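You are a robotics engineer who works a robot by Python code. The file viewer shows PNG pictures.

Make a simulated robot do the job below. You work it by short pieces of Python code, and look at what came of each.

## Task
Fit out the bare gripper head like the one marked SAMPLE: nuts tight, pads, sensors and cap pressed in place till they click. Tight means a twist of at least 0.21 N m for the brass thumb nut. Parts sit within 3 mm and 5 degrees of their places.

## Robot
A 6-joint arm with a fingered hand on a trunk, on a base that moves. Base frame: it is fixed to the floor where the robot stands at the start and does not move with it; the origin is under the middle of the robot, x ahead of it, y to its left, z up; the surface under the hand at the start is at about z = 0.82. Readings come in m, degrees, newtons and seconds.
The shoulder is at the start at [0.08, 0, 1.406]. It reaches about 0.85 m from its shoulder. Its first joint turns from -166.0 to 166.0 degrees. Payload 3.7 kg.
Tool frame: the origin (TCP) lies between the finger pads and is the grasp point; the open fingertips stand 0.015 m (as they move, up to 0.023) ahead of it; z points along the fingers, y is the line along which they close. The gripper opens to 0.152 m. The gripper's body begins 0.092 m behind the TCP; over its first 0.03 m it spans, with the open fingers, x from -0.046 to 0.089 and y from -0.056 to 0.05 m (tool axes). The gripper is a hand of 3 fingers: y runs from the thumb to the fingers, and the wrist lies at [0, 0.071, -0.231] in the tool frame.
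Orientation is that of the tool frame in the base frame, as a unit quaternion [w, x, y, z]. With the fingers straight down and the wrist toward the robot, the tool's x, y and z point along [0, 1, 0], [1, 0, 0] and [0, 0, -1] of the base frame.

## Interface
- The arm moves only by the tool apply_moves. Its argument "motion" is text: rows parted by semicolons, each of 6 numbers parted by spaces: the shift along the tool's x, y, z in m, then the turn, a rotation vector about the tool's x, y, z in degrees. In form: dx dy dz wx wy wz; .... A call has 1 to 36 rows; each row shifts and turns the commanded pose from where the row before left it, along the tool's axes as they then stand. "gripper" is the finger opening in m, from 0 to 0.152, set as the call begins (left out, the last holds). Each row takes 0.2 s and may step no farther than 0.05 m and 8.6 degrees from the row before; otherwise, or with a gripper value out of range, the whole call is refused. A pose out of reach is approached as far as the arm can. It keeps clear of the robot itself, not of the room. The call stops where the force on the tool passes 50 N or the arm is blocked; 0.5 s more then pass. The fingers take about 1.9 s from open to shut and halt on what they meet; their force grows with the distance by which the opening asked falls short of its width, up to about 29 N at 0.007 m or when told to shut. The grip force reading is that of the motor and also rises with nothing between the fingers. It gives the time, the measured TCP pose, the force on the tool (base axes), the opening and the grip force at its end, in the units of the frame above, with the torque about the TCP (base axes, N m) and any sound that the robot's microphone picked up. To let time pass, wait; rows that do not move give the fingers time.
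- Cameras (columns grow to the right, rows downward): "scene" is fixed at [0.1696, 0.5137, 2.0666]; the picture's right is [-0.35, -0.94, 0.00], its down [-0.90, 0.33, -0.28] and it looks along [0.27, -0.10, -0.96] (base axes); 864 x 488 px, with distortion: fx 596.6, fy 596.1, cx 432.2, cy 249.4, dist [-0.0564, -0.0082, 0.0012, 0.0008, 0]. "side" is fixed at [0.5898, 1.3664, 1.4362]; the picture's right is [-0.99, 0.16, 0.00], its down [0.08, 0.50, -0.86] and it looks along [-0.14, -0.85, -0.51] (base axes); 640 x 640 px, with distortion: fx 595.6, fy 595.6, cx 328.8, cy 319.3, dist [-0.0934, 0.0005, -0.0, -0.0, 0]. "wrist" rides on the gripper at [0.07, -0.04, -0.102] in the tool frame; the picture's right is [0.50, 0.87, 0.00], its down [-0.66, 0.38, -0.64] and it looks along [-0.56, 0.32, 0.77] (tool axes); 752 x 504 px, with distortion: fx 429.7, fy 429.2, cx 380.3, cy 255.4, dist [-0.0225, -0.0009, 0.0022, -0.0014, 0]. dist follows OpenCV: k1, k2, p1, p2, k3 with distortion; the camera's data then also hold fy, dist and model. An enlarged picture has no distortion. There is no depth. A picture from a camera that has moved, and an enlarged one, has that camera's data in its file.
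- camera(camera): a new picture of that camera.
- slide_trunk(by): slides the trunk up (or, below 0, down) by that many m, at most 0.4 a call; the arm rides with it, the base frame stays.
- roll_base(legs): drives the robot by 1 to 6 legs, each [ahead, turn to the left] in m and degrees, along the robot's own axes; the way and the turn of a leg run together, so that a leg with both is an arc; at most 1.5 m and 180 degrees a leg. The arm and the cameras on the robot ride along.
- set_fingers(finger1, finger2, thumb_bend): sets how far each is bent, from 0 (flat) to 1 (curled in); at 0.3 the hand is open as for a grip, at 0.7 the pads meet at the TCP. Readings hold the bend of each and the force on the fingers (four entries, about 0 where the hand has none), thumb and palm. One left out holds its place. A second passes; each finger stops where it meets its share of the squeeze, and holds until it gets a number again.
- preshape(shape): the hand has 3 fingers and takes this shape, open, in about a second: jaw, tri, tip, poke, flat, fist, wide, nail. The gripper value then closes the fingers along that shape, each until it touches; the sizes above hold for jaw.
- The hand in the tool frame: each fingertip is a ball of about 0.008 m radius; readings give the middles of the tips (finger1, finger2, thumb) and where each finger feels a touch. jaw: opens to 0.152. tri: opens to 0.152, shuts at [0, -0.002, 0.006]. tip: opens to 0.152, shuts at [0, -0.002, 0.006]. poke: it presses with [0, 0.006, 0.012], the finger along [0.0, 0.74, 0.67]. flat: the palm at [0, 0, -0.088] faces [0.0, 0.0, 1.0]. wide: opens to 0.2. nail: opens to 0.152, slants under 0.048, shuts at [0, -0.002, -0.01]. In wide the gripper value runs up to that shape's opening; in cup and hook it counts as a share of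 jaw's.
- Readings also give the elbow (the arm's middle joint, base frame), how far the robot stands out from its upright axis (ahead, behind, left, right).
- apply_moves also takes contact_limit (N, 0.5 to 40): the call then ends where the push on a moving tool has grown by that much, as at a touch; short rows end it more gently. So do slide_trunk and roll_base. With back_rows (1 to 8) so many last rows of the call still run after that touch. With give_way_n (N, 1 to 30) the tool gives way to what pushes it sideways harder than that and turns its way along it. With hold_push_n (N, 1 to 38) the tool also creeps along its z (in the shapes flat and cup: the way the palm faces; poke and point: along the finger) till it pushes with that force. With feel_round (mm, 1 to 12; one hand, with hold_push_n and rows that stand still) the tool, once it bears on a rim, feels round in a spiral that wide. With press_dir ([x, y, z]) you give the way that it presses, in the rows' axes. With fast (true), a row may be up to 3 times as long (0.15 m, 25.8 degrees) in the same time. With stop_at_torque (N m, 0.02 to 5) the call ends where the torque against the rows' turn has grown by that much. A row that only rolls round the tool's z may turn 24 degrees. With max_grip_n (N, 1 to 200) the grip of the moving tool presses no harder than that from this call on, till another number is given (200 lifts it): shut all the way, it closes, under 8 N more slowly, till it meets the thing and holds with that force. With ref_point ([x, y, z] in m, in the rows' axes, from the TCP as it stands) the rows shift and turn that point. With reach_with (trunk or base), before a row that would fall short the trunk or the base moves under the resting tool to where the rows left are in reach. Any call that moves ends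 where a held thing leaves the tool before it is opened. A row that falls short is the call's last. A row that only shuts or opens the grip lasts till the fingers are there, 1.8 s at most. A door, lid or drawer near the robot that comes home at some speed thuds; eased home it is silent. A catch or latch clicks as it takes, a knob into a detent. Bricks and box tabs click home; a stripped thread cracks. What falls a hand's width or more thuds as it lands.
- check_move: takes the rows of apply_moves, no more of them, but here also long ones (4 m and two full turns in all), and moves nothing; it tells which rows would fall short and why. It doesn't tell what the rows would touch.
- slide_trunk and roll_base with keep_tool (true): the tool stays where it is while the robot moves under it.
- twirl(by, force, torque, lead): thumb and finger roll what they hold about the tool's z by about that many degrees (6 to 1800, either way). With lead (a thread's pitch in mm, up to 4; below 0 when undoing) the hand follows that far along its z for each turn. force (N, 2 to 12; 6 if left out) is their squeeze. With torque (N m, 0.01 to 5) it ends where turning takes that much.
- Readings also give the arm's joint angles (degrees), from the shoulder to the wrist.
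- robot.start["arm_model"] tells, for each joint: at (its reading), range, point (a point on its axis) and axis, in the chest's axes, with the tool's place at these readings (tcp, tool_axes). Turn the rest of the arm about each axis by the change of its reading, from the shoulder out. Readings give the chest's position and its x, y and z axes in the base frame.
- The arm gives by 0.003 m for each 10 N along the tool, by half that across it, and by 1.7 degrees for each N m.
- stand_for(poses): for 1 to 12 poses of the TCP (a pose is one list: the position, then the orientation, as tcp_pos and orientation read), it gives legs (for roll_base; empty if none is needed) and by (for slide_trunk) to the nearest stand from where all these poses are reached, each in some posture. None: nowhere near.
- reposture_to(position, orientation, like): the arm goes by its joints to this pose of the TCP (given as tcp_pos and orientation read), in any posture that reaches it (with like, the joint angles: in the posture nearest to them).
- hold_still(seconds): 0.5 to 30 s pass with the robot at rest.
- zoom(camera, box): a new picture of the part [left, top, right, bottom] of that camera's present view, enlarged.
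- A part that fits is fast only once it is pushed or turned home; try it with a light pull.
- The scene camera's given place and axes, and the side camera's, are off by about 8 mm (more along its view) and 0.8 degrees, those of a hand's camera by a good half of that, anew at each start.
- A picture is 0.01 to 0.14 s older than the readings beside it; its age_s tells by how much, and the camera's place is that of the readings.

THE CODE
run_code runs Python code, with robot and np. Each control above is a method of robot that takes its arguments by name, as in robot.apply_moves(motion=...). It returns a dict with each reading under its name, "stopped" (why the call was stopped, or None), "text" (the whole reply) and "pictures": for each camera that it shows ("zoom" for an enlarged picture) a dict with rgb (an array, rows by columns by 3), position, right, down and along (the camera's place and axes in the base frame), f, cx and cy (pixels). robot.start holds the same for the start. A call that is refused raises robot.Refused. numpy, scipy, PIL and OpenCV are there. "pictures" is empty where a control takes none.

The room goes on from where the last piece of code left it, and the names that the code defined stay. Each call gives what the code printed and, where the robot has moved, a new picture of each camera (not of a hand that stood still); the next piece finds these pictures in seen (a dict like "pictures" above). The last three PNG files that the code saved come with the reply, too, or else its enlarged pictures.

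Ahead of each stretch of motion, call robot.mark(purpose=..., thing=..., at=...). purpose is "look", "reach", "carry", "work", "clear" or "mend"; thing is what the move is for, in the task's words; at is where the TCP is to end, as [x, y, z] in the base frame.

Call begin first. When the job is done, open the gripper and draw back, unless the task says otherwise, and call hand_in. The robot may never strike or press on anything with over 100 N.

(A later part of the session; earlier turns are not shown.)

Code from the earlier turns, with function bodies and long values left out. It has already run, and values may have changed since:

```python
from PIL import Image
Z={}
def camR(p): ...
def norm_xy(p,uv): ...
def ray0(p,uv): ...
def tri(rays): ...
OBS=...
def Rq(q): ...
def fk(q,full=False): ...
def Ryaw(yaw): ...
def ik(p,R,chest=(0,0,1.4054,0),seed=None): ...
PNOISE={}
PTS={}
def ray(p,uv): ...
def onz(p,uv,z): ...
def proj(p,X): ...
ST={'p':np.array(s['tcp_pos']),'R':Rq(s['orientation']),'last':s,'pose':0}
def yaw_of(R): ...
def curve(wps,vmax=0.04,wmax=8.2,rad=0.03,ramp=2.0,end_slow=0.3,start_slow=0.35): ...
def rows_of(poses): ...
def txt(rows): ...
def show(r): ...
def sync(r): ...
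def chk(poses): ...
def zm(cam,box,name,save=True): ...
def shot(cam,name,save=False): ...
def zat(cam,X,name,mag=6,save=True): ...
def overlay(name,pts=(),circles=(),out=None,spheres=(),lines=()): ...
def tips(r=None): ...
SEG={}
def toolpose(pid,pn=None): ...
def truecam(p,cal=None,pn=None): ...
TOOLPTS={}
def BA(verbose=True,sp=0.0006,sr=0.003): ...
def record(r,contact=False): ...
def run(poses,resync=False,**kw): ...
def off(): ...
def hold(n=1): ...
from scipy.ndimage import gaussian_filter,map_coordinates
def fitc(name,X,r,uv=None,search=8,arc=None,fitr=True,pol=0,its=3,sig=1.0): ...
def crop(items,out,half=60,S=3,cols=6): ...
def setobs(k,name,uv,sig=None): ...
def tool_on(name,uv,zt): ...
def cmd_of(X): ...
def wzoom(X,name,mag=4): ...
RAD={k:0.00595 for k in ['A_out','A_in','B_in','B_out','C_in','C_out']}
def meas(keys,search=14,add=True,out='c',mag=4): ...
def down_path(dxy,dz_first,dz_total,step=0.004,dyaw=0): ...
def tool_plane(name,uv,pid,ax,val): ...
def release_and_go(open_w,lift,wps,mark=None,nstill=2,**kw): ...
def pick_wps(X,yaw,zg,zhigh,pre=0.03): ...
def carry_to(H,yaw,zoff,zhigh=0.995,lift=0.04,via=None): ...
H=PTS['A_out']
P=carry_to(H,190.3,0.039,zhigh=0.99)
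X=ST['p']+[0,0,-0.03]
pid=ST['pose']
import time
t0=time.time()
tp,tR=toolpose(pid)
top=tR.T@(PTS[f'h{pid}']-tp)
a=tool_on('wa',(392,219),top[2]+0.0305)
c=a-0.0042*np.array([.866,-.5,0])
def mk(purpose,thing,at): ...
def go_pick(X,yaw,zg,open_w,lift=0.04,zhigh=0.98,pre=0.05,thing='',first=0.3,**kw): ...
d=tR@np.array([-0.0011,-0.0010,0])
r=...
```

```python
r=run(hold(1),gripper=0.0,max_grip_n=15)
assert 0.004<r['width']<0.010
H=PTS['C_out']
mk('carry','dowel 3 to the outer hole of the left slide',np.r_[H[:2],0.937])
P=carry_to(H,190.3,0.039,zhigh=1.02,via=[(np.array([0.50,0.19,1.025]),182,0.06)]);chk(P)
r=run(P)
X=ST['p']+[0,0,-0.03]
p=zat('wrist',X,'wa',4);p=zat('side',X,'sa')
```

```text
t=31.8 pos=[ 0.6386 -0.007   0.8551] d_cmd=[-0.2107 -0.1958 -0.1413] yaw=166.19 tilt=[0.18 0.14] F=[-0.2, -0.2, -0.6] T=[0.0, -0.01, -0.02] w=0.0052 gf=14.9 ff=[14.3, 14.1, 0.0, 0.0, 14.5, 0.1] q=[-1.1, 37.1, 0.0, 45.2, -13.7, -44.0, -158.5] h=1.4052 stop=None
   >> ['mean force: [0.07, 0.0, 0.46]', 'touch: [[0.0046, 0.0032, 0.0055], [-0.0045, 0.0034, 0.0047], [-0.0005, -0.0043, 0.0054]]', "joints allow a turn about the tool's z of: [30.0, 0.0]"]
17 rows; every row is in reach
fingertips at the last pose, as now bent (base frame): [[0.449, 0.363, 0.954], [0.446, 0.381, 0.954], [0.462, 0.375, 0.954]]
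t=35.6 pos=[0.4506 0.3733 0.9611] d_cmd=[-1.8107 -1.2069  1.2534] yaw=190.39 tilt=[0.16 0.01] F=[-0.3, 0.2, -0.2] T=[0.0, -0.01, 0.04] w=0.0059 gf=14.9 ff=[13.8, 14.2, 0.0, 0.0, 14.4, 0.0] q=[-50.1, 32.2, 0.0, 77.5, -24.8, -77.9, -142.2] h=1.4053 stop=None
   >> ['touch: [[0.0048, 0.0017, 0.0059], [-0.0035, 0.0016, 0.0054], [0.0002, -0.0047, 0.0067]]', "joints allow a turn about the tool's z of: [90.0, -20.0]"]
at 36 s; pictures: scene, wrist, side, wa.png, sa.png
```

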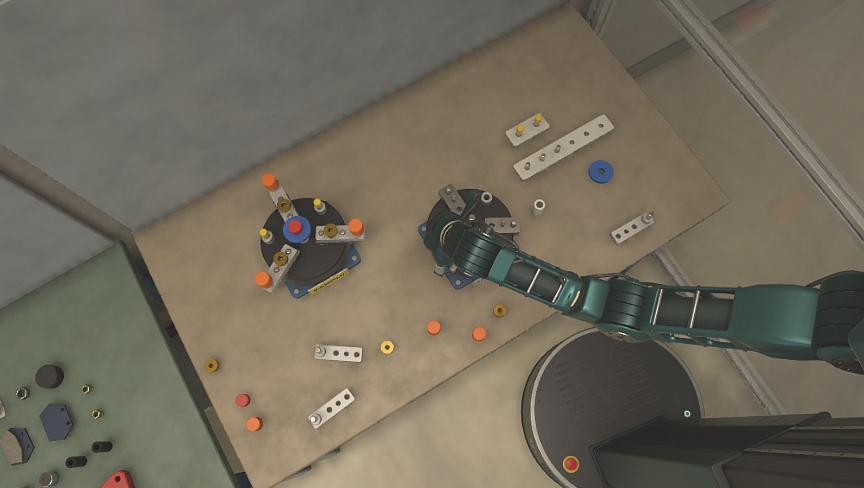

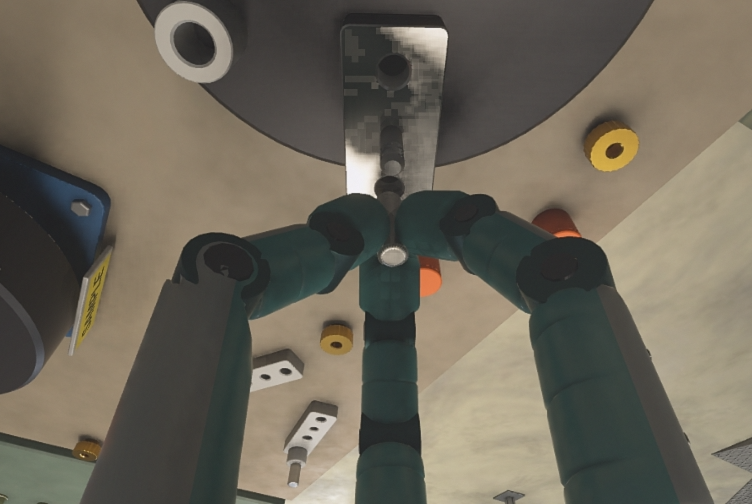

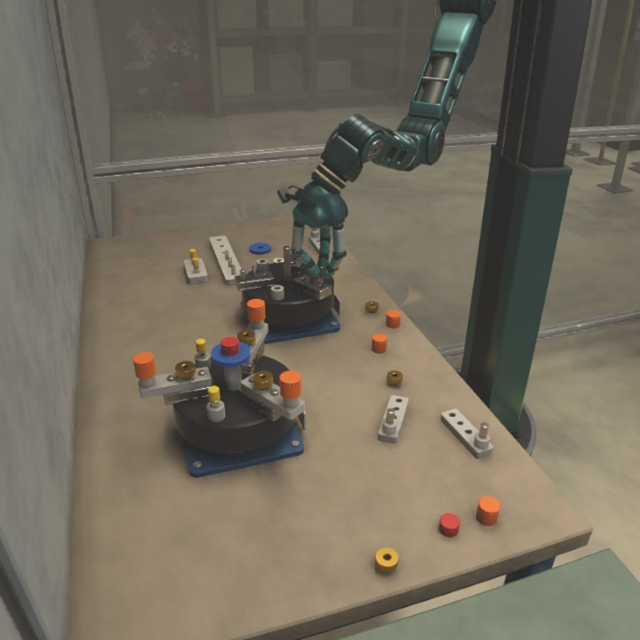

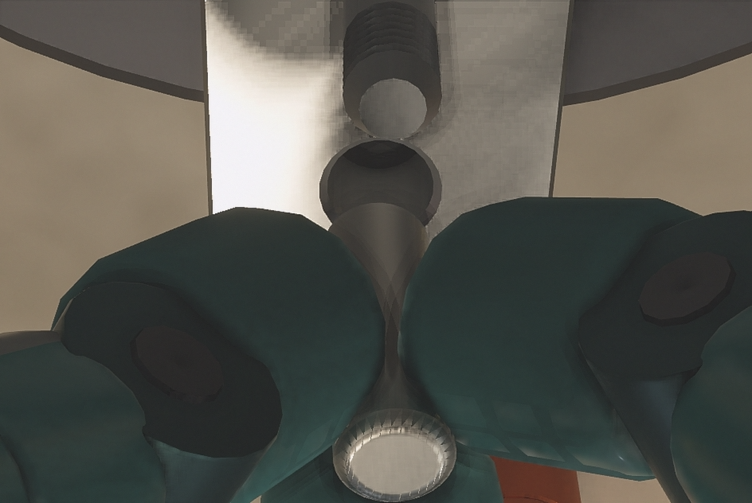

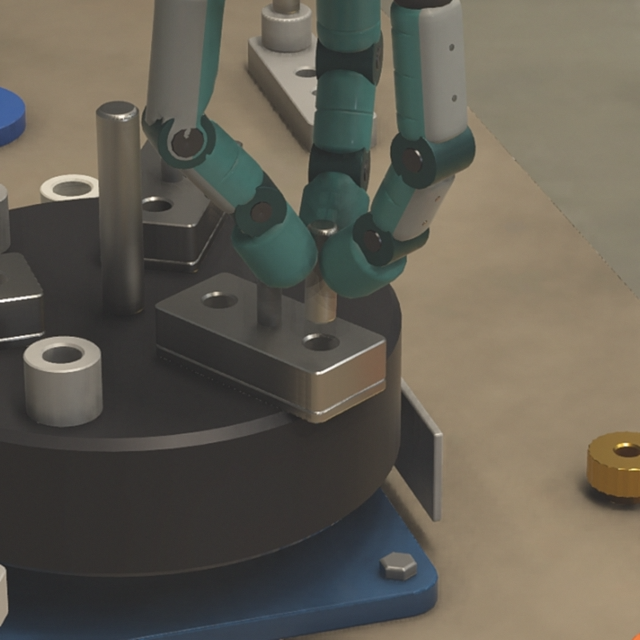

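```python
RAD.update(nut1=0.0046,nut2=0.0046,nut3=0.0046)
def held_dowel(hole,wtop,stop_,apex,keys,L=0.0305,search=10):
    pid=ST['pose'];Z[f'w{pid}']=Z['wa'];Z[f's{pid}']=Z['sa']
    meas(keys,search=search)
    OBS[f'h{pid}']=[(f'w{pid}',)+tuple(wtop)]+([(f's{pid}',)+tuple(stop_)] if stop_ else [])
    TOOLPTS[f'h{pid}']=(pid,np.array([0,0.0005,-0.0005]),np.array([.002,.002,.003 if stop_ else .0008]))
    BA(False);print('pose dev',PNOISE[pid][:3]*1000,np.degrees(PNOISE[pid][3:]),'seg',SEG[ST['seg']]*1000)
    tp,tR=toolpose(pid);top=tR.T@(PTS[f'h{pid}']-tp);hl=tR.T@(PTS[hole]-tp)
    a=tool_on('wa',apex,top[2]+L);c=a-0.0042*np.array([.866,-.5,0])
    print('top',top*1000,'end',c*1000,'hole',hl*1000)
    overlay('sa',circles=[(tp+tR@c,0.0045),(PTS[hole],0.006),(tp+tR@top,0.0035)])
    return tp,tR,top,c,hl
tp,tR,top,c,hl=held_dowel('C_out',(394.5,461),(322,227),(378,202),['S2','C_in',('C_out',[(140,40)]),'nut1','nut2'])
```

```text
S2 d [ 0.61 -1.11  0.  ] dia 22.9 rms 0.15 in 0.98
C_in d [-0.05 -0.6   0.  ] dia 11.63 rms 0.63 in 0.66
C_out d [ 0.42 -0.5   0.  ] dia 11.9 rms 0.83 in 0.61
nut1 d [0.45 0.26 0.  ] dia 10.27 rms 0.1 in 1.0
nut2 d [1.32 0.23 0.  ] dia 10.27 rms 0.09 in 1.0
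pose dev [-0.6152 -0.7372  0.5873] [-0.03   -0.0052  0.2465] seg [-0.2608 -0.9963  0.5912]
top [ 0.5327  0.4801 -0.978 ] end [ 0.9105 -0.9384 29.522 ] hole [ 0.5395 -0.2233 39.0613]
at 36 s; pictures: c.png, sa_o.png
```

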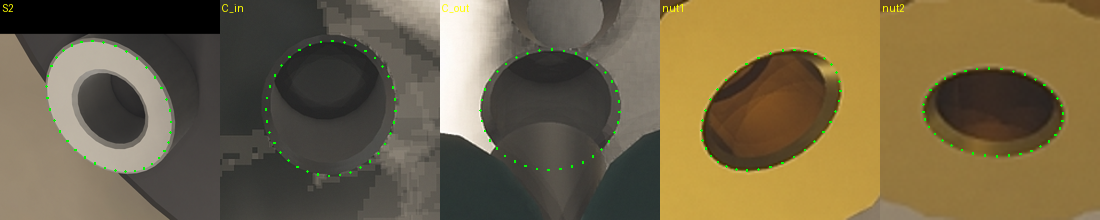

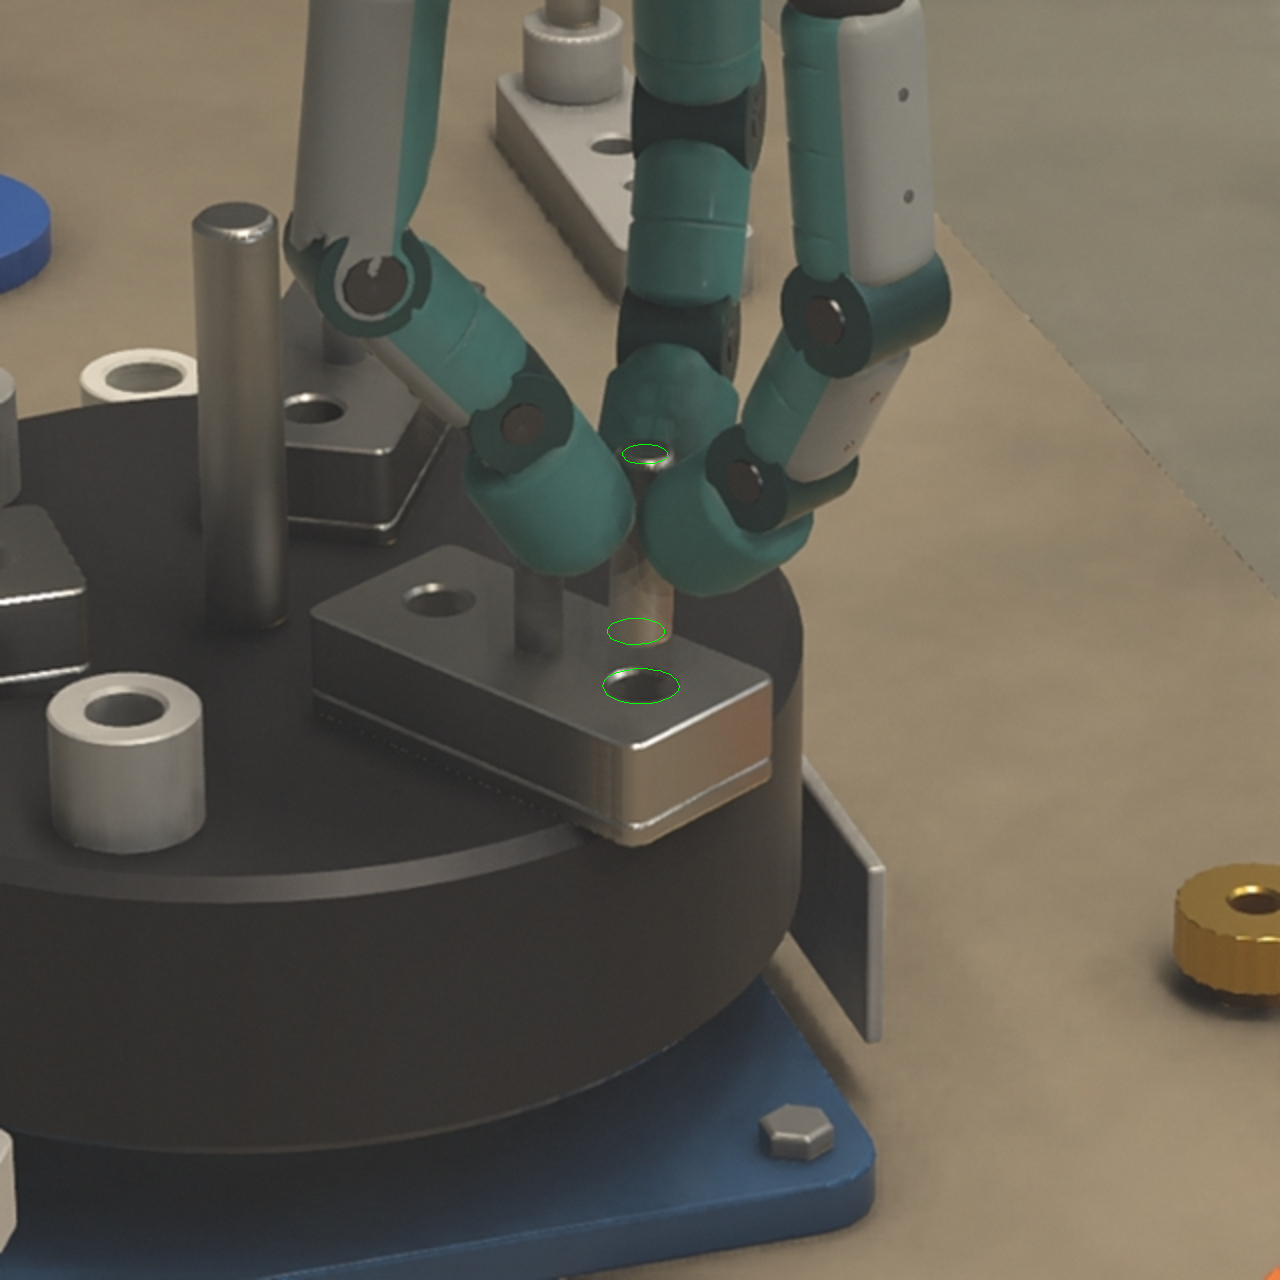

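```python
mk('work','dowel 3 into its hole',np.r_[PTS['C_out'][:2],0.937])
d=tR@np.array([0.0001,0.0,0])
r=run(down_path(d,0.004,0.0232),contact_limit=6)
if r['tcp_pos'][2]<0.9405:
    mk('clear','dowel 3',ST['p']+[0,0,0.035]);r=run(hold(1),gripper=0.019)
    X=PTS['d4'];tg=cmd_of(X+[0,0,0.0018]);p0=ST['p'].copy();mk('reach','dowel 4',tg)
    P=curve([(p0+[0,0,0.068],190.3,0.025),(np.array([0.52,0.20,1.005]),172,0.06),(tg+[0,0,0.05],151,0.025),(tg,151)],end_slow=0.2,ramp=2.5,start_slow=0.25)
    r=run(P,gripper=0.018)
p=zat('wrist',ST['p']+[0,0,-0.008],'wa',3);p=zat('side',PTS['post']+[0,0,-0.03],'sa',5)
```

```text
t=37.1 pos=[0.4522 0.3734 0.9374] d_cmd=[-0.229  -1.0085  0.7534] yaw=190.39 tilt=[0.16 0.01] F=[-0.3, 0.2, 1.9] T=[0.01, 0.03, 0.01] w=0.0059 gf=14.8 ff=[14.3, 14.5, 0.1, 0.0, 14.5, 0.0] q=[-49.9, 31.4, 0.0, 73.9, -25.2, -73.8, -140.4] h=1.4053 stop=None
   >> ['touch: [[0.0052, 0.0019, 0.0063], [-0.0039, 0.002, 0.005], [0.0004, -0.0043, 0.0054]]', "joints allow a turn about the tool's z of: [80.0, -20.0]"]
t=38.3 pos=[0.4522 0.3732 0.9374] d_cmd=[-0.229  -1.2085  0.7534] yaw=190.46 tilt=[0.16 0.01] F=[0.6, 0.1, 0.2] T=[-0.02, -0.01, -0.02] w=0.0186 gf=0.0 ff=[0.2, 0.0, 0.0, 0.1, 0.1, 0.0] q=[-49.9, 31.4, 0.0, 73.9, -25.2, -73.8, -140.4] h=1.4052 stop=None
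   >> ['mean force: [0.33, 0.21, 0.51]', "joints allow a turn about the tool's z of: [80.0, -20.0]"]
t=42.0 pos=[0.6318 0.0327 0.8562] d_cmd=[ 0.2832 -1.9055  0.2358] yaw=151.34 tilt=[0.04 0.16] F=[0.0, 0.3, 0.1] T=[-0.02, 0.02, 0.02] w=0.0178 gf=0.1 ff=[0.0, 0.0, 0.0, 0.0, 0.0, 0.1] q=[-7.7, 38.5, 0.0, 43.1, -29.1, -51.4, -131.2] h=1.4052 stop=None
   >> ["joints allow a turn about the tool's z of: [20.0, -20.0]"]
at 42 s; pictures: scene, wrist, side, wa.png, sa.png
```

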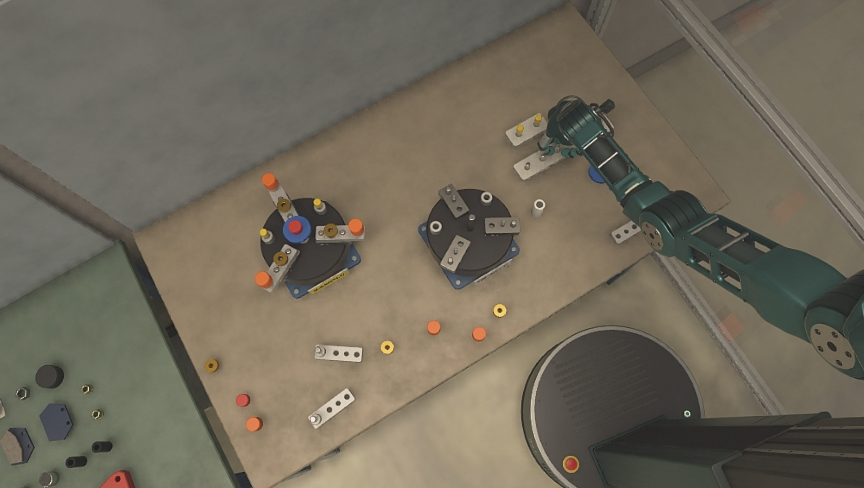

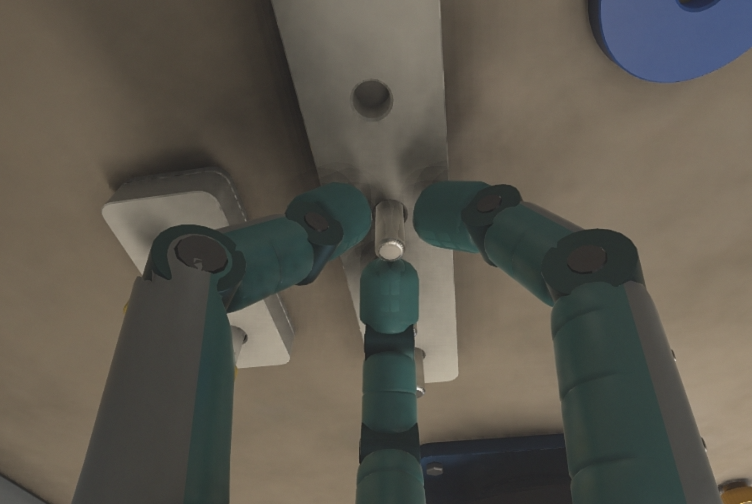

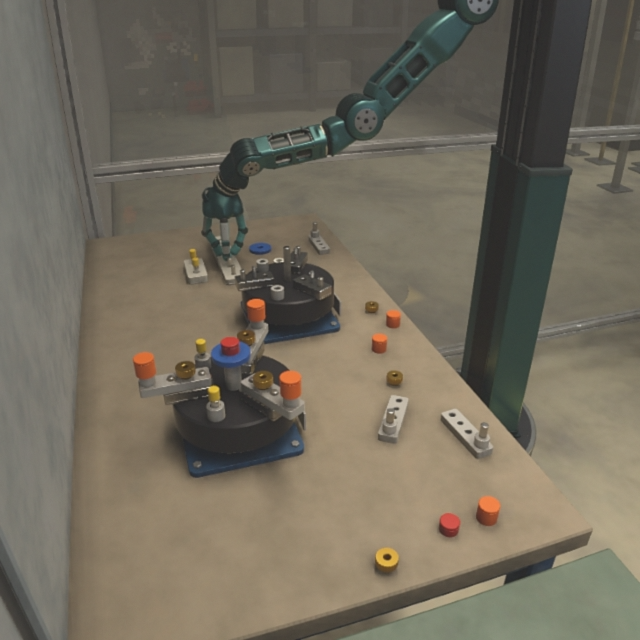

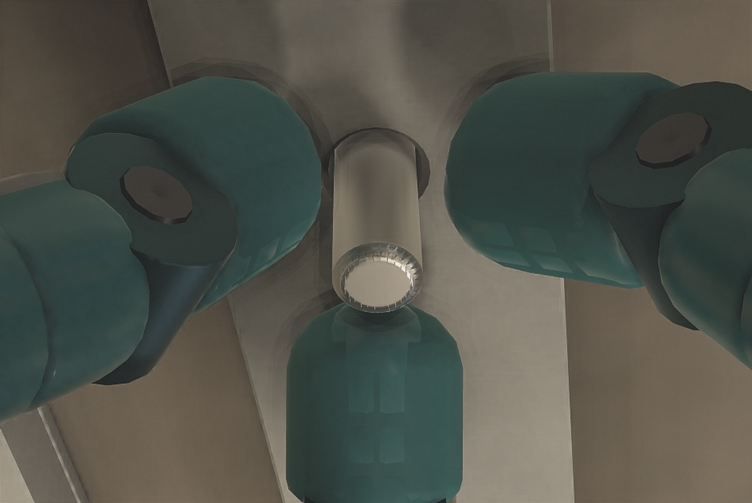

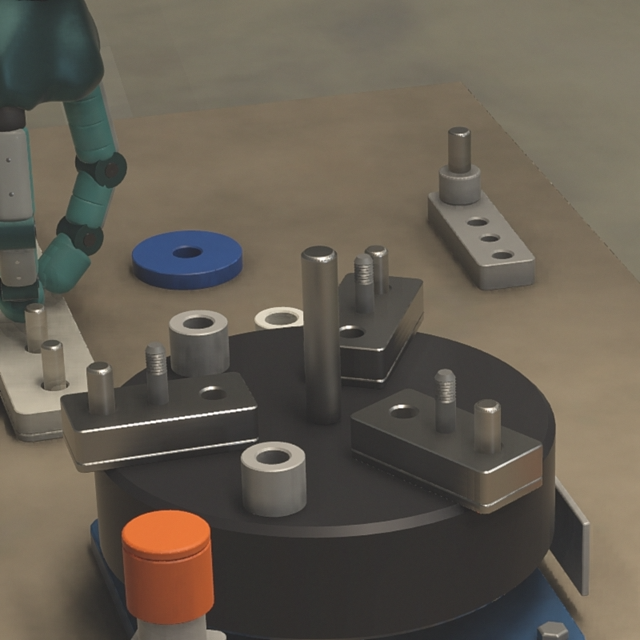

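```python
for s_ in 'ABC':
    v=PTS[s_+'_out']-PTS[s_+'_in'];w=PTS[s_+'_in']-PTS['post'];print(s_,np.degrees(np.arctan2(v[1],v[0]))%360,np.linalg.norm(v),np.degrees(np.arctan2(w[1],w[0]))%360,np.linalg.norm(w[:2]))
r=run(hold(1),gripper=0.0,max_grip_n=15)
assert 0.004<r['width']<0.010
H=PTS['A_in']
mk('carry','dowel 4 to the inner hole of the far slide',np.r_[H[:2],0.944])
P=carry_to(H,150.7,0.040,zhigh=0.995);chk(P)
r=run(P)
X=ST['p']+[0,0,-0.03]
p=zat('wrist',X,'wa',4);p=zat('side',X+[0,0,0.02],'sa')
```

```text
A 9.917981430338541 0.043939676592097424 9.616389959681285 0.04406302112965867
B 249.76368633114924 0.04392989677292217 249.97279835839487 0.04403136052872603
C 129.63160142139418 0.04384521233554807 129.8704634789485 0.04394080157709087
t=43.2 pos=[0.6319 0.033  0.856 ] d_cmd=[ 0.3832 -1.6055  0.0358] yaw=151.34 tilt=[0.14 0.22] F=[1.0, 0.1, 0.0] T=[0.01, 0.01, 0.01] w=0.0062 gf=14.3 ff=[13.0, 13.2, 0.0, 0.1, 12.9, 0.0] q=[-7.8, 38.5, 0.0, 43.0, -29.1, -51.3, -131.1] h=1.4052 stop=None
   >> ['mean force: [0.0, 0.03, 0.34]', 'touch: [[0.0043, 0.0044, 0.0053], [-0.0049, 0.0025, 0.0057], [-0.0004, -0.0033, 0.0055]]', "joints allow a turn about the tool's z of: [20.0, -20.0]"]
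13 rows; every row is in reach
fingertips at the last pose, as now bent (base frame): [[0.542, 0.307, 0.955], [0.552, 0.325, 0.956], [0.559, 0.309, 0.956]]
t=46.3 pos=[0.5542 0.315  0.963 ] d_cmd=[2.243  0.8756 2.2557] yaw=150.77 tilt=[-0.14 -0.21] F=[0.1, -1.0, -1.2] T=[0.0, -0.02, -0.01] w=0.0062 gf=14.7 ff=[12.9, 13.2, 0.0, 0.0, 12.3, 0.1] q=[-40.3, 47.7, 0.0, 47.9, -37.5, -81.5, -109.6] h=1.4053 stop=None
   >> ['touch: [[0.0035, 0.0036, 0.005], [-0.0049, 0.0029, 0.0055], [0.0004, -0.0026, 0.0052]]', "joints allow a turn about the tool's z of: [20.0, -50.0]"]
at 46 s; pictures: scene, wrist, side, wa.png, sa.png
```

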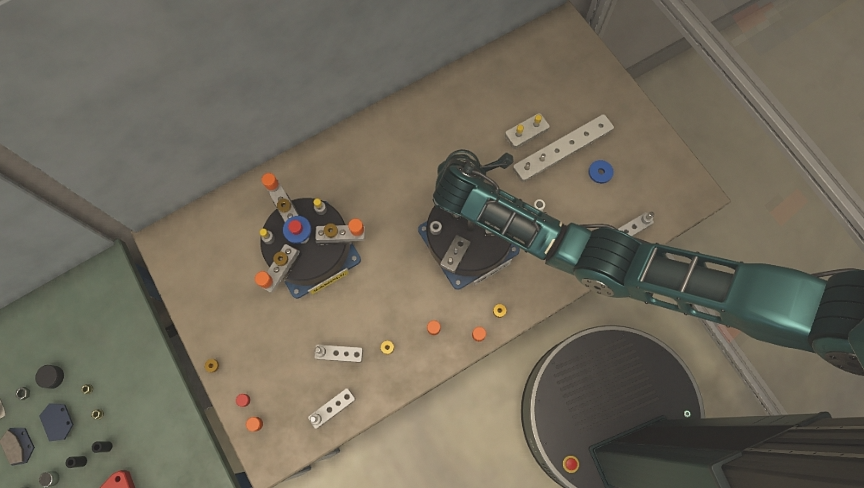

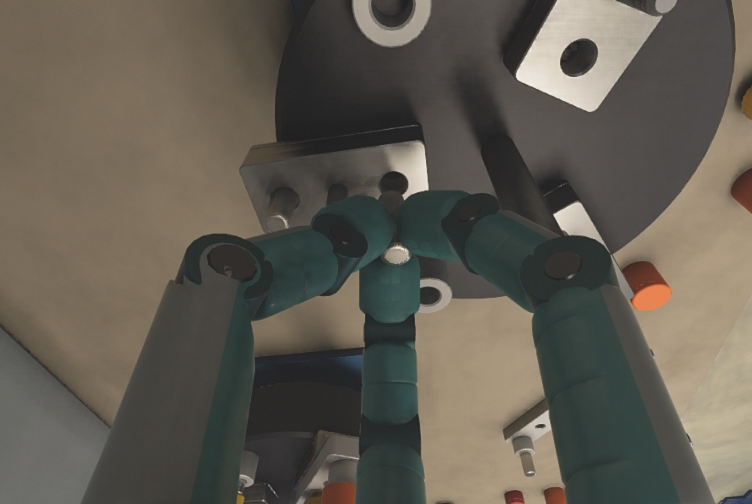

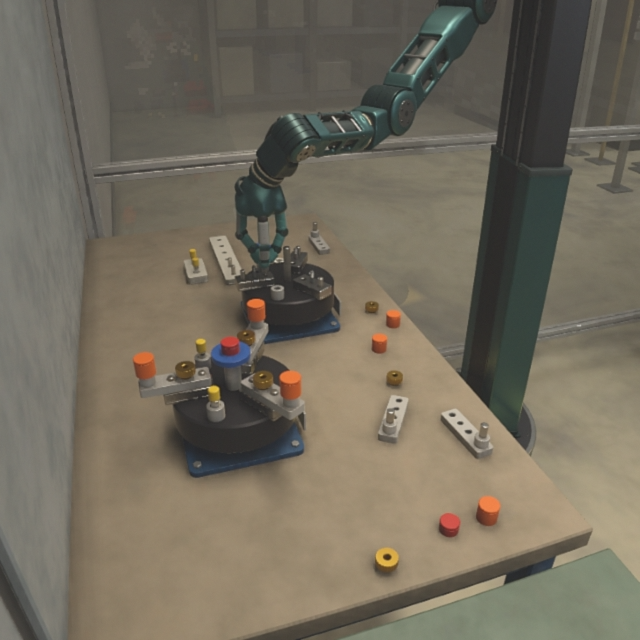

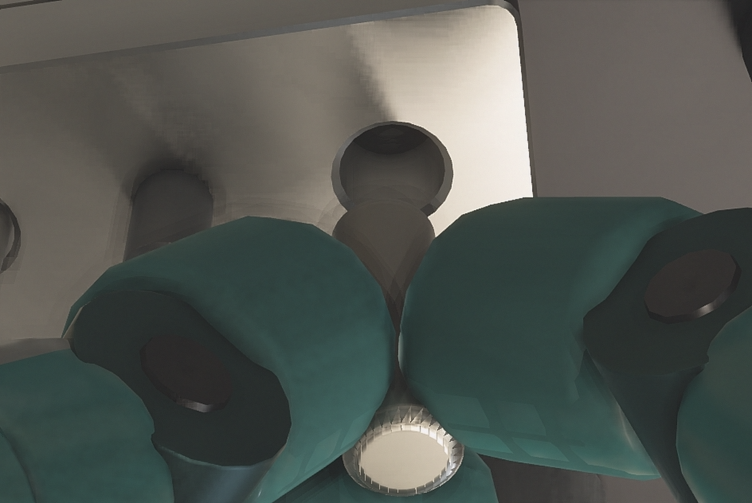

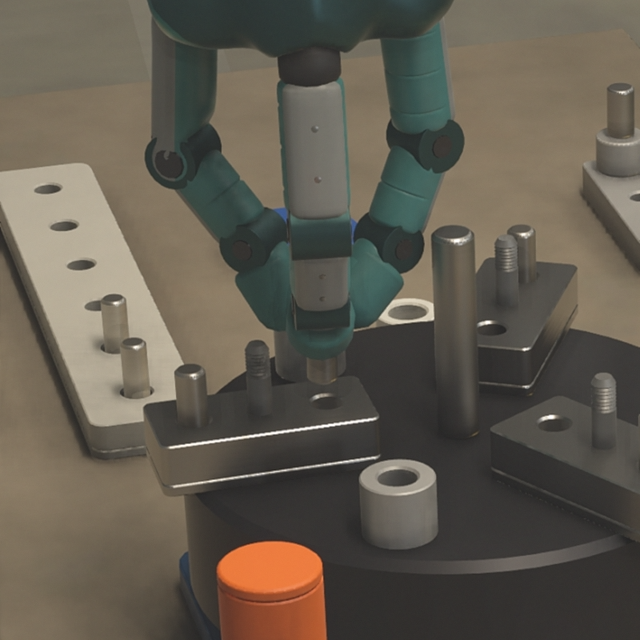

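```python
def held_dowel(hole,wtop,stop_,apex,keys,L=0.030,search=12,zt=0.0):
    pid=ST['pose'];Z[f'w{pid}']=Z['wa'];Z[f's{pid}']=Z['sa']
    meas(keys,search=search)
    OBS[f'h{pid}']=[(f'w{pid}',)+tuple(wtop)]+([(f's{pid}',)+tuple(stop_)] if stop_ else [])
    TOOLPTS[f'h{pid}']=(pid,np.array([0,0.0005,zt]),np.array([.002,.002,.003 if stop_ else .0005]))
    BA(False);print('pose dev',PNOISE[pid][:3]*1000,np.degrees(PNOISE[pid][3:]),'seg',SEG[ST['seg']]*1000)
    tp,tR=toolpose(pid);top=tR.T@(PTS[f'h{pid}']-tp);hl=tR.T@(PTS[hole]-tp)
    a=tool_on('wa',apex,top[2]+L);c=a-0.0047*np.array([.866,-.5,0])
    print('top',top*1000,'end',c*1000,'hole',hl*1000)
    overlay('sa',circles=[(tp+tR@c,0.0047),(PTS[hole],0.006),(tp+tR@top,0.0035)])
    return tp,tR,top,c,hl
def clear(tp,tR,stud):
    for nm,X,rr in (('stud',PTS[stud],3.85),('post',PTS['post'],6.9)):
        v=tR.T@(X-tp)*1000
        for fn,a in (('f1',30),('f2',150),('th',-90)):
            u=np.array([np.cos(np.radians(a)),np.sin(np.radians(a))]);al=u@v[:2];lat=abs(u[0]*v[1]-u[1]*v[0])
            if al>10: print(nm,fn,'along',round(al,1),'side gap',round(lat-rr,1))
tp,tR,top,c,hl=held_dowel('A_in',(403.5,457),None,(385,200),['B_in',('A_in',[(130,50)]),('S1',[(0,180)]),('S2',[(-80,100)])],zt=0.0002)
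clear(tp+tR@np.r_[(hl-c)[:2],0],tR,'A_stud')
```

```text
B_in d [-0.36 -1.23  0.  ] dia 11.39 rms 0.43 in 0.77
A_in d [-0.41  0.36  0.  ] dia 11.9 rms 0.82 in 0.59
S1 d [-0.53 -0.4   0.  ] dia 23.2 rms 0.57 in 0.68
S2 d [-1.44 -2.86  0.  ] dia 23.2 rms 0.38 in 0.98
pose dev [ 0.9244 -0.3914  1.3509] [ 0.0249  0.1274 -0.3371] seg [ 0.0087 -0.7886  0.79  ]
top [0.5669 1.5812 0.1945] end [ 0.8056  0.1848 30.1945] hole [ 0.656   0.5603 40.6405]
stud th along 16.5 side gap 9.2
post f1 along 42.3 side gap 8.4
at 46 s; pictures: c.png, sa_o.png
```

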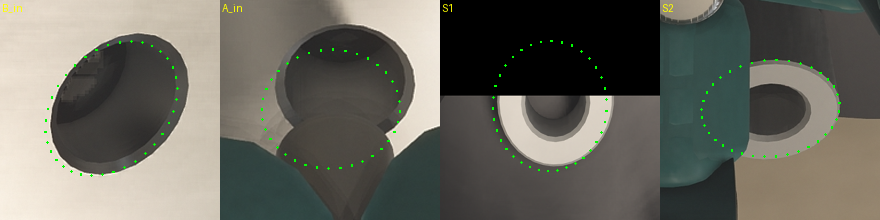

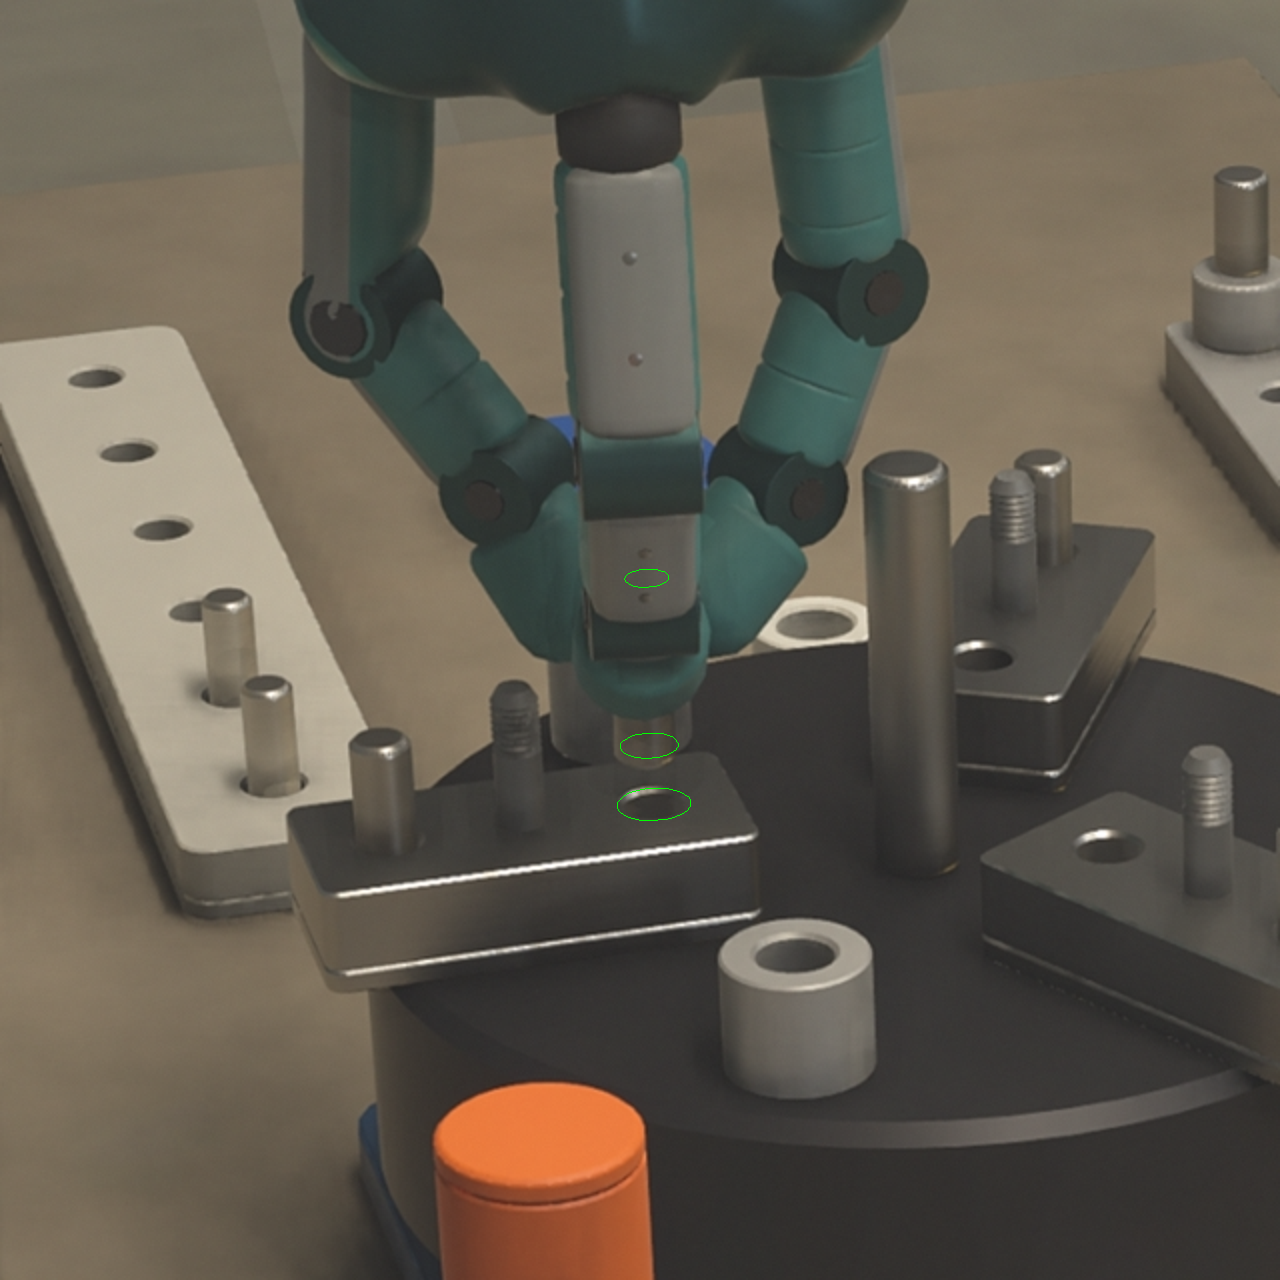

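```python
def coarse(name,X,r,arc=None,rng=45):
    p=Z[name];g=[gaussian_filter(p['rgb'][:,:,c].astype(float),1.5) for c in range(3)]
    gx=np.array([np.gradient(a,axis=1) for a in g]);gy=np.array([np.gradient(a,axis=0) for a in g])
    t=np.radians(np.arange(0,360,5.0));U=np.c_[np.cos(t),np.sin(t),0*t];c0=proj(p,X);c=proj(p,X+r*U)
    tg=proj(p,X+r*U+1e-5*np.c_[-U[:,1],U[:,0],U[:,2]])-c;tg/=np.linalg.norm(tg,axis=1)[:,None];n=np.c_[tg[:,1],-tg[:,0]]
    m=np.ones(len(t),bool)
    if arc is not None:
        d=c-c0;a=np.degrees(np.arctan2(d[:,1],d[:,0]));m[:]=False
        for lo,hi in arc: m|=((a-lo)%360)<=((hi-lo)%360)
    o=np.arange(-rng,rng+1);S=np.zeros((len(o),len(o)));H,W=gx.shape[1:]
    for (u,v),nn in zip(c[m],n[m]):
        uu=np.clip(np.round(u+o).astype(int),0,W-1);vv=np.clip(np.round(v+o).astype(int),0,H-1)
        a=gx[:,vv][:,:,uu];b=gy[:,vv][:,:,uu]
        e=np.sqrt(((a*nn[0]+b*nn[1])**2).sum(0));f=np.sqrt(((a*nn[1]-b*nn[0])**2).sum(0))
        S+=np.sqrt(np.clip(e-f,0,8))
    j,i=np.unravel_index(S.argmax(),S.shape);return c0+[o[i],o[j]]
def meas(keys,search=45,add=True,out='c',mag=4):
    it=[];res={}
    for k in keys:
        arc=None
        if isinstance(k,tuple): k,arc=k
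        n=f"w{ST['pose']}_{k}";wzoom(PTS[k],n,mag)
        uv=coarse(n,PTS[k],RAD[k],arc,search)
        X,r,uv,e,fr=fitc(n,PTS[k],RAD[k],uv=uv,search=3,arc=arc,its=2,fitr=arc is None)
        print(k,'d',((X-PTS[k])*1000).round(2),'dia',round(r*2000,2),'rms',round(e,2),'in',round(fr,2));it.append((n,X,r,k));res[k]=X
        OBS[k]=[o for o in OBS.get(k,[]) if o[0]!=n]
        if add and fr>0.55: setobs(k,n,uv,1.0 if arc is None else 1.5)
    crop(it,out);return res
pid=ST['pose']
for k in list(OBS): OBS[k]=[o for o in OBS[k] if not o[0].startswith(f'w{pid}_')]
import functools
_BA=BA
def BA(verbose=True): return _BA(verbose,sp=0.001,sr=0.003)
BA(False)
tp,tR,top,c,hl=held_dowel('A_in',(403.5,457),None,(385,200),['B_in',('A_in',[(130,50)]),('S1',[(0,180)]),('S2',[(-80,100)])],zt=0.0002,search=45)
clear(tp+tR@np.r_[(hl-c)[:2],0],tR,'A_stud');BA()
```

```text
B_in d [ 0.11 -0.4   0.  ] dia 11.96 rms 0.19 in 1.0
A_in d [-0.1  -0.55  0.  ] dia 11.9 rms 0.16 in 1.0
S1 d [-0.11 -0.62  0.  ] dia 23.2 rms 0.56 in 0.88
S2 d [ 0.17 -0.35  0.  ] dia 23.2 rms 0.29 in 0.93
pose dev [1.2502 0.5447 1.6695] [-0.1605  0.0753  0.1064] seg [ 0.0279 -0.7666  0.7633]
top [0.5543 1.6828 0.1913] end [ 0.7846  0.2491 30.1913] hole [ 1.9584  0.5779 41.1123]
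stud th along 16.6 side gap 9.2
post f1 along 42.0 side gap 8.7
rms 0.48058427660359515
scene [  4.2698  -0.2425 -24.8135] [ 0.071  -0.3135  1.177 ]
side [ 0.8779 -0.841  10.6679] [ 0.2218 -0.4581 -0.645 ]
wrist [ 5.3804 -7.2566 -3.0744] [-0.1623  0.1588 -0.3905]
pose 0 [ 0.0822 -0.5903  0.5865] [-0.042  -0.0247 -0.0307]
pose 1 [ 0.9126 -0.7391  1.5929] [ 0.0761  0.0664 -0.016 ]
pose 2 [-0.051  -0.5519  0.6303] [ 0.1575  0.0199 -0.0992]
pose 4 [-0.6001 -1.2773  0.7026] [ 0.0563  0.0428 -0.0811]
pose 5 [-0.5694 -1.3137  0.811 ] [-0.0379 -0.1864 -0.0795]
pose 10 [-0.047  -1.5988 -0.0797] [ 0.071   0.0402 -0.1093]
pose 15 [-0.5653 -0.8188  0.5988] [-0.0274  0.0008  0.2391]
pose 20 [1.2502 0.5447 1.6695] [-0.1605  0.0753  0.1064]
seg {0: array([ 0.0279, -0.7666,  0.7633])}
at 46 s; pictures: c.png, sa_o.png
```

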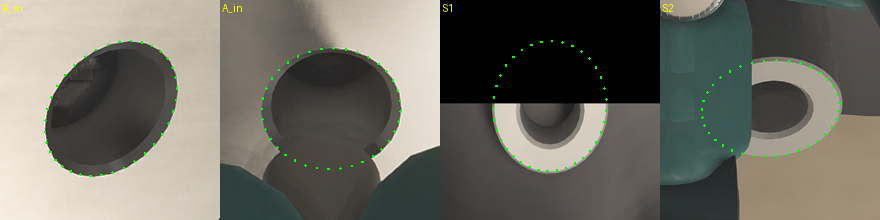

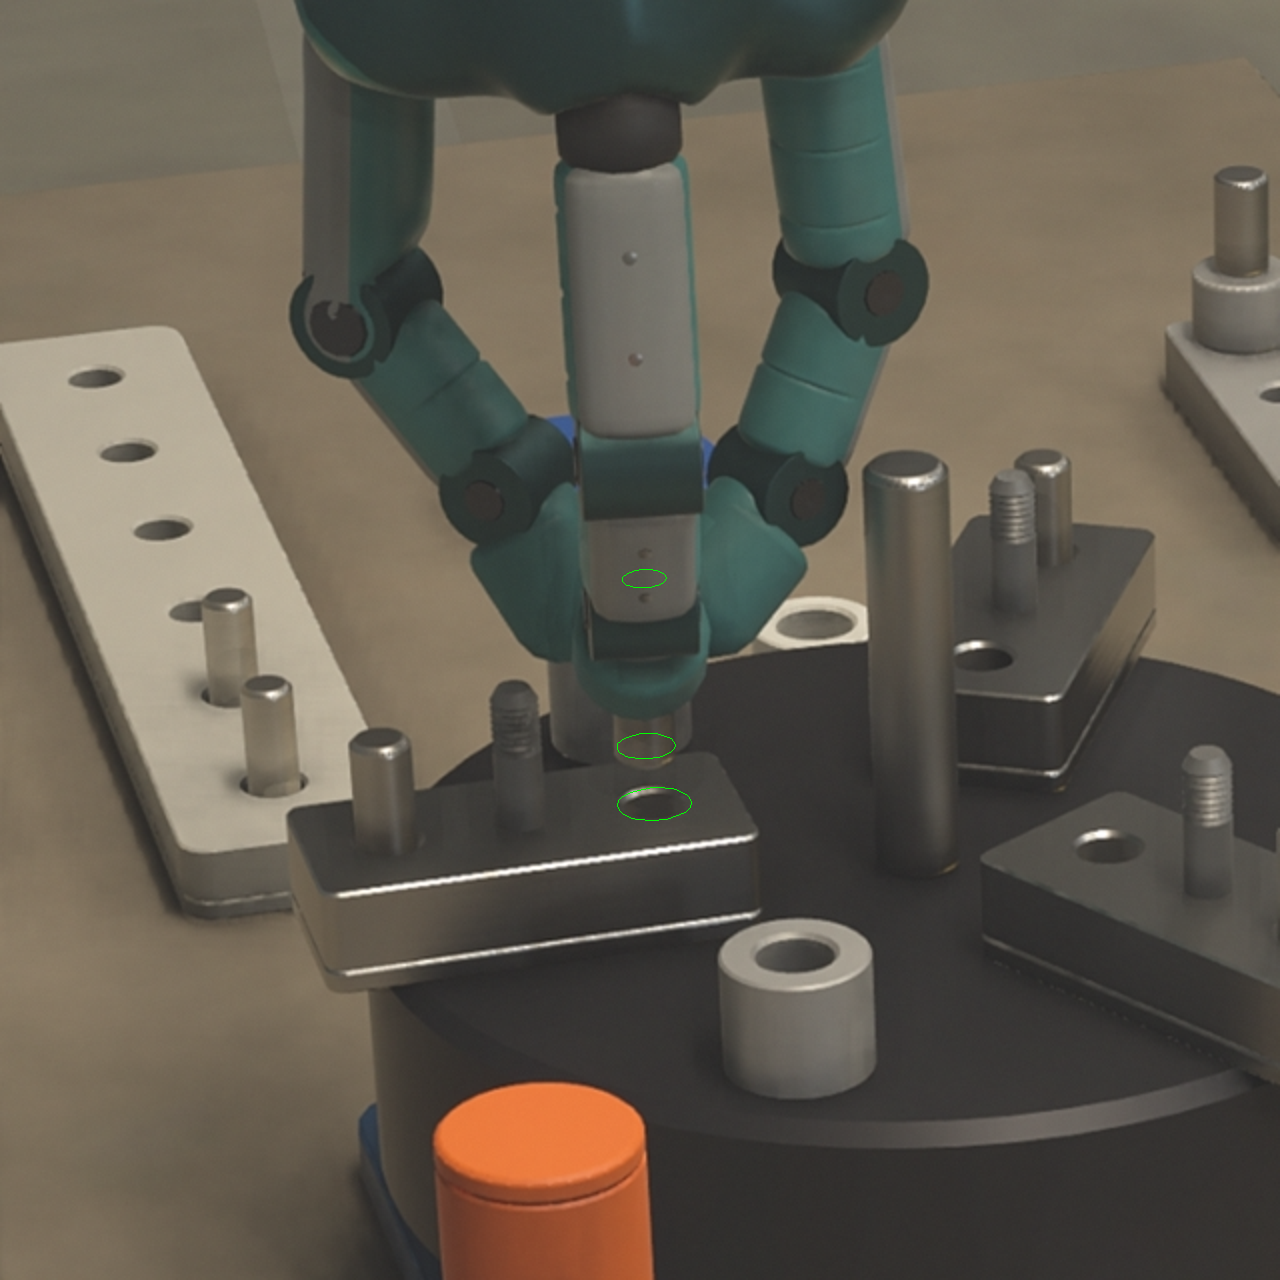

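```python
mk('work','dowel 4 into its hole',np.r_[PTS['A_in'][:2],0.944])
d=tR@np.array([0.0017,-0.0002,0])
r=run(down_path(d,0.007,0.007,step=0.0035,dyaw=-0.7),contact_limit=4)
X=ST['p']+[0,0,-0.03]
p=zat('wrist',X,'wa',4);p=zat('side',X+[0,0,0.02],'sa')
meas(['B_in',('A_in',[(180,0)]),('S2',[(-80,100)])]);BA(False);pid=ST['pose'];print(PNOISE[pid][:3]*1000)
tp,tR=toolpose(pid);print('hole',tR.T@(PTS['A_in']-tp)*1000);clear(tp,tR,'A_stud')
Image.fromarray(Z['wa']['rgb']).save('wa.png');Image.fromarray(Z['sa']['rgb']).save('sa.png')
```

```text
t=47.2 pos=[0.5519 0.3125 0.9553] d_cmd=[ 0.5976 -0.0428  1.5557] yaw=150.41 tilt=[-0.14 -0.21] F=[0.2, -0.3, -0.2] T=[0.0, 0.01, -0.03] w=0.0062 gf=15.3 ff=[12.9, 13.2, 0.0, 0.0, 12.3, 0.0] q=[-40.2, 47.4, 0.0, 47.1, -37.7, -80.9, -108.6] h=1.4053 stop=None
   >> ['touch: [[0.0036, 0.0039, 0.0052], [-0.0047, 0.0029, 0.0049], [0.0, -0.0029, 0.0054]]', "joints allow a turn about the tool's z of: [20.0, -50.0]"]
B_in d [-0.49 -1.1   0.  ] dia 11.83 rms 0.21 in 1.0
A_in d [-1.11 -1.49  0.  ] dia 11.9 rms 0.72 in 0.73
S2 d [-0.24 -2.06  0.  ] dia 23.2 rms 0.41 in 0.92
[0.8409 0.1216 1.7707]
hole [-0.1376  0.7783 34.2673]
stud th along 15.9 side gap 10.3
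post f1 along 41.6 side gap 9.2
at 47 s; pictures: scene, wrist, side, c.png, wa.png, sa.png
```

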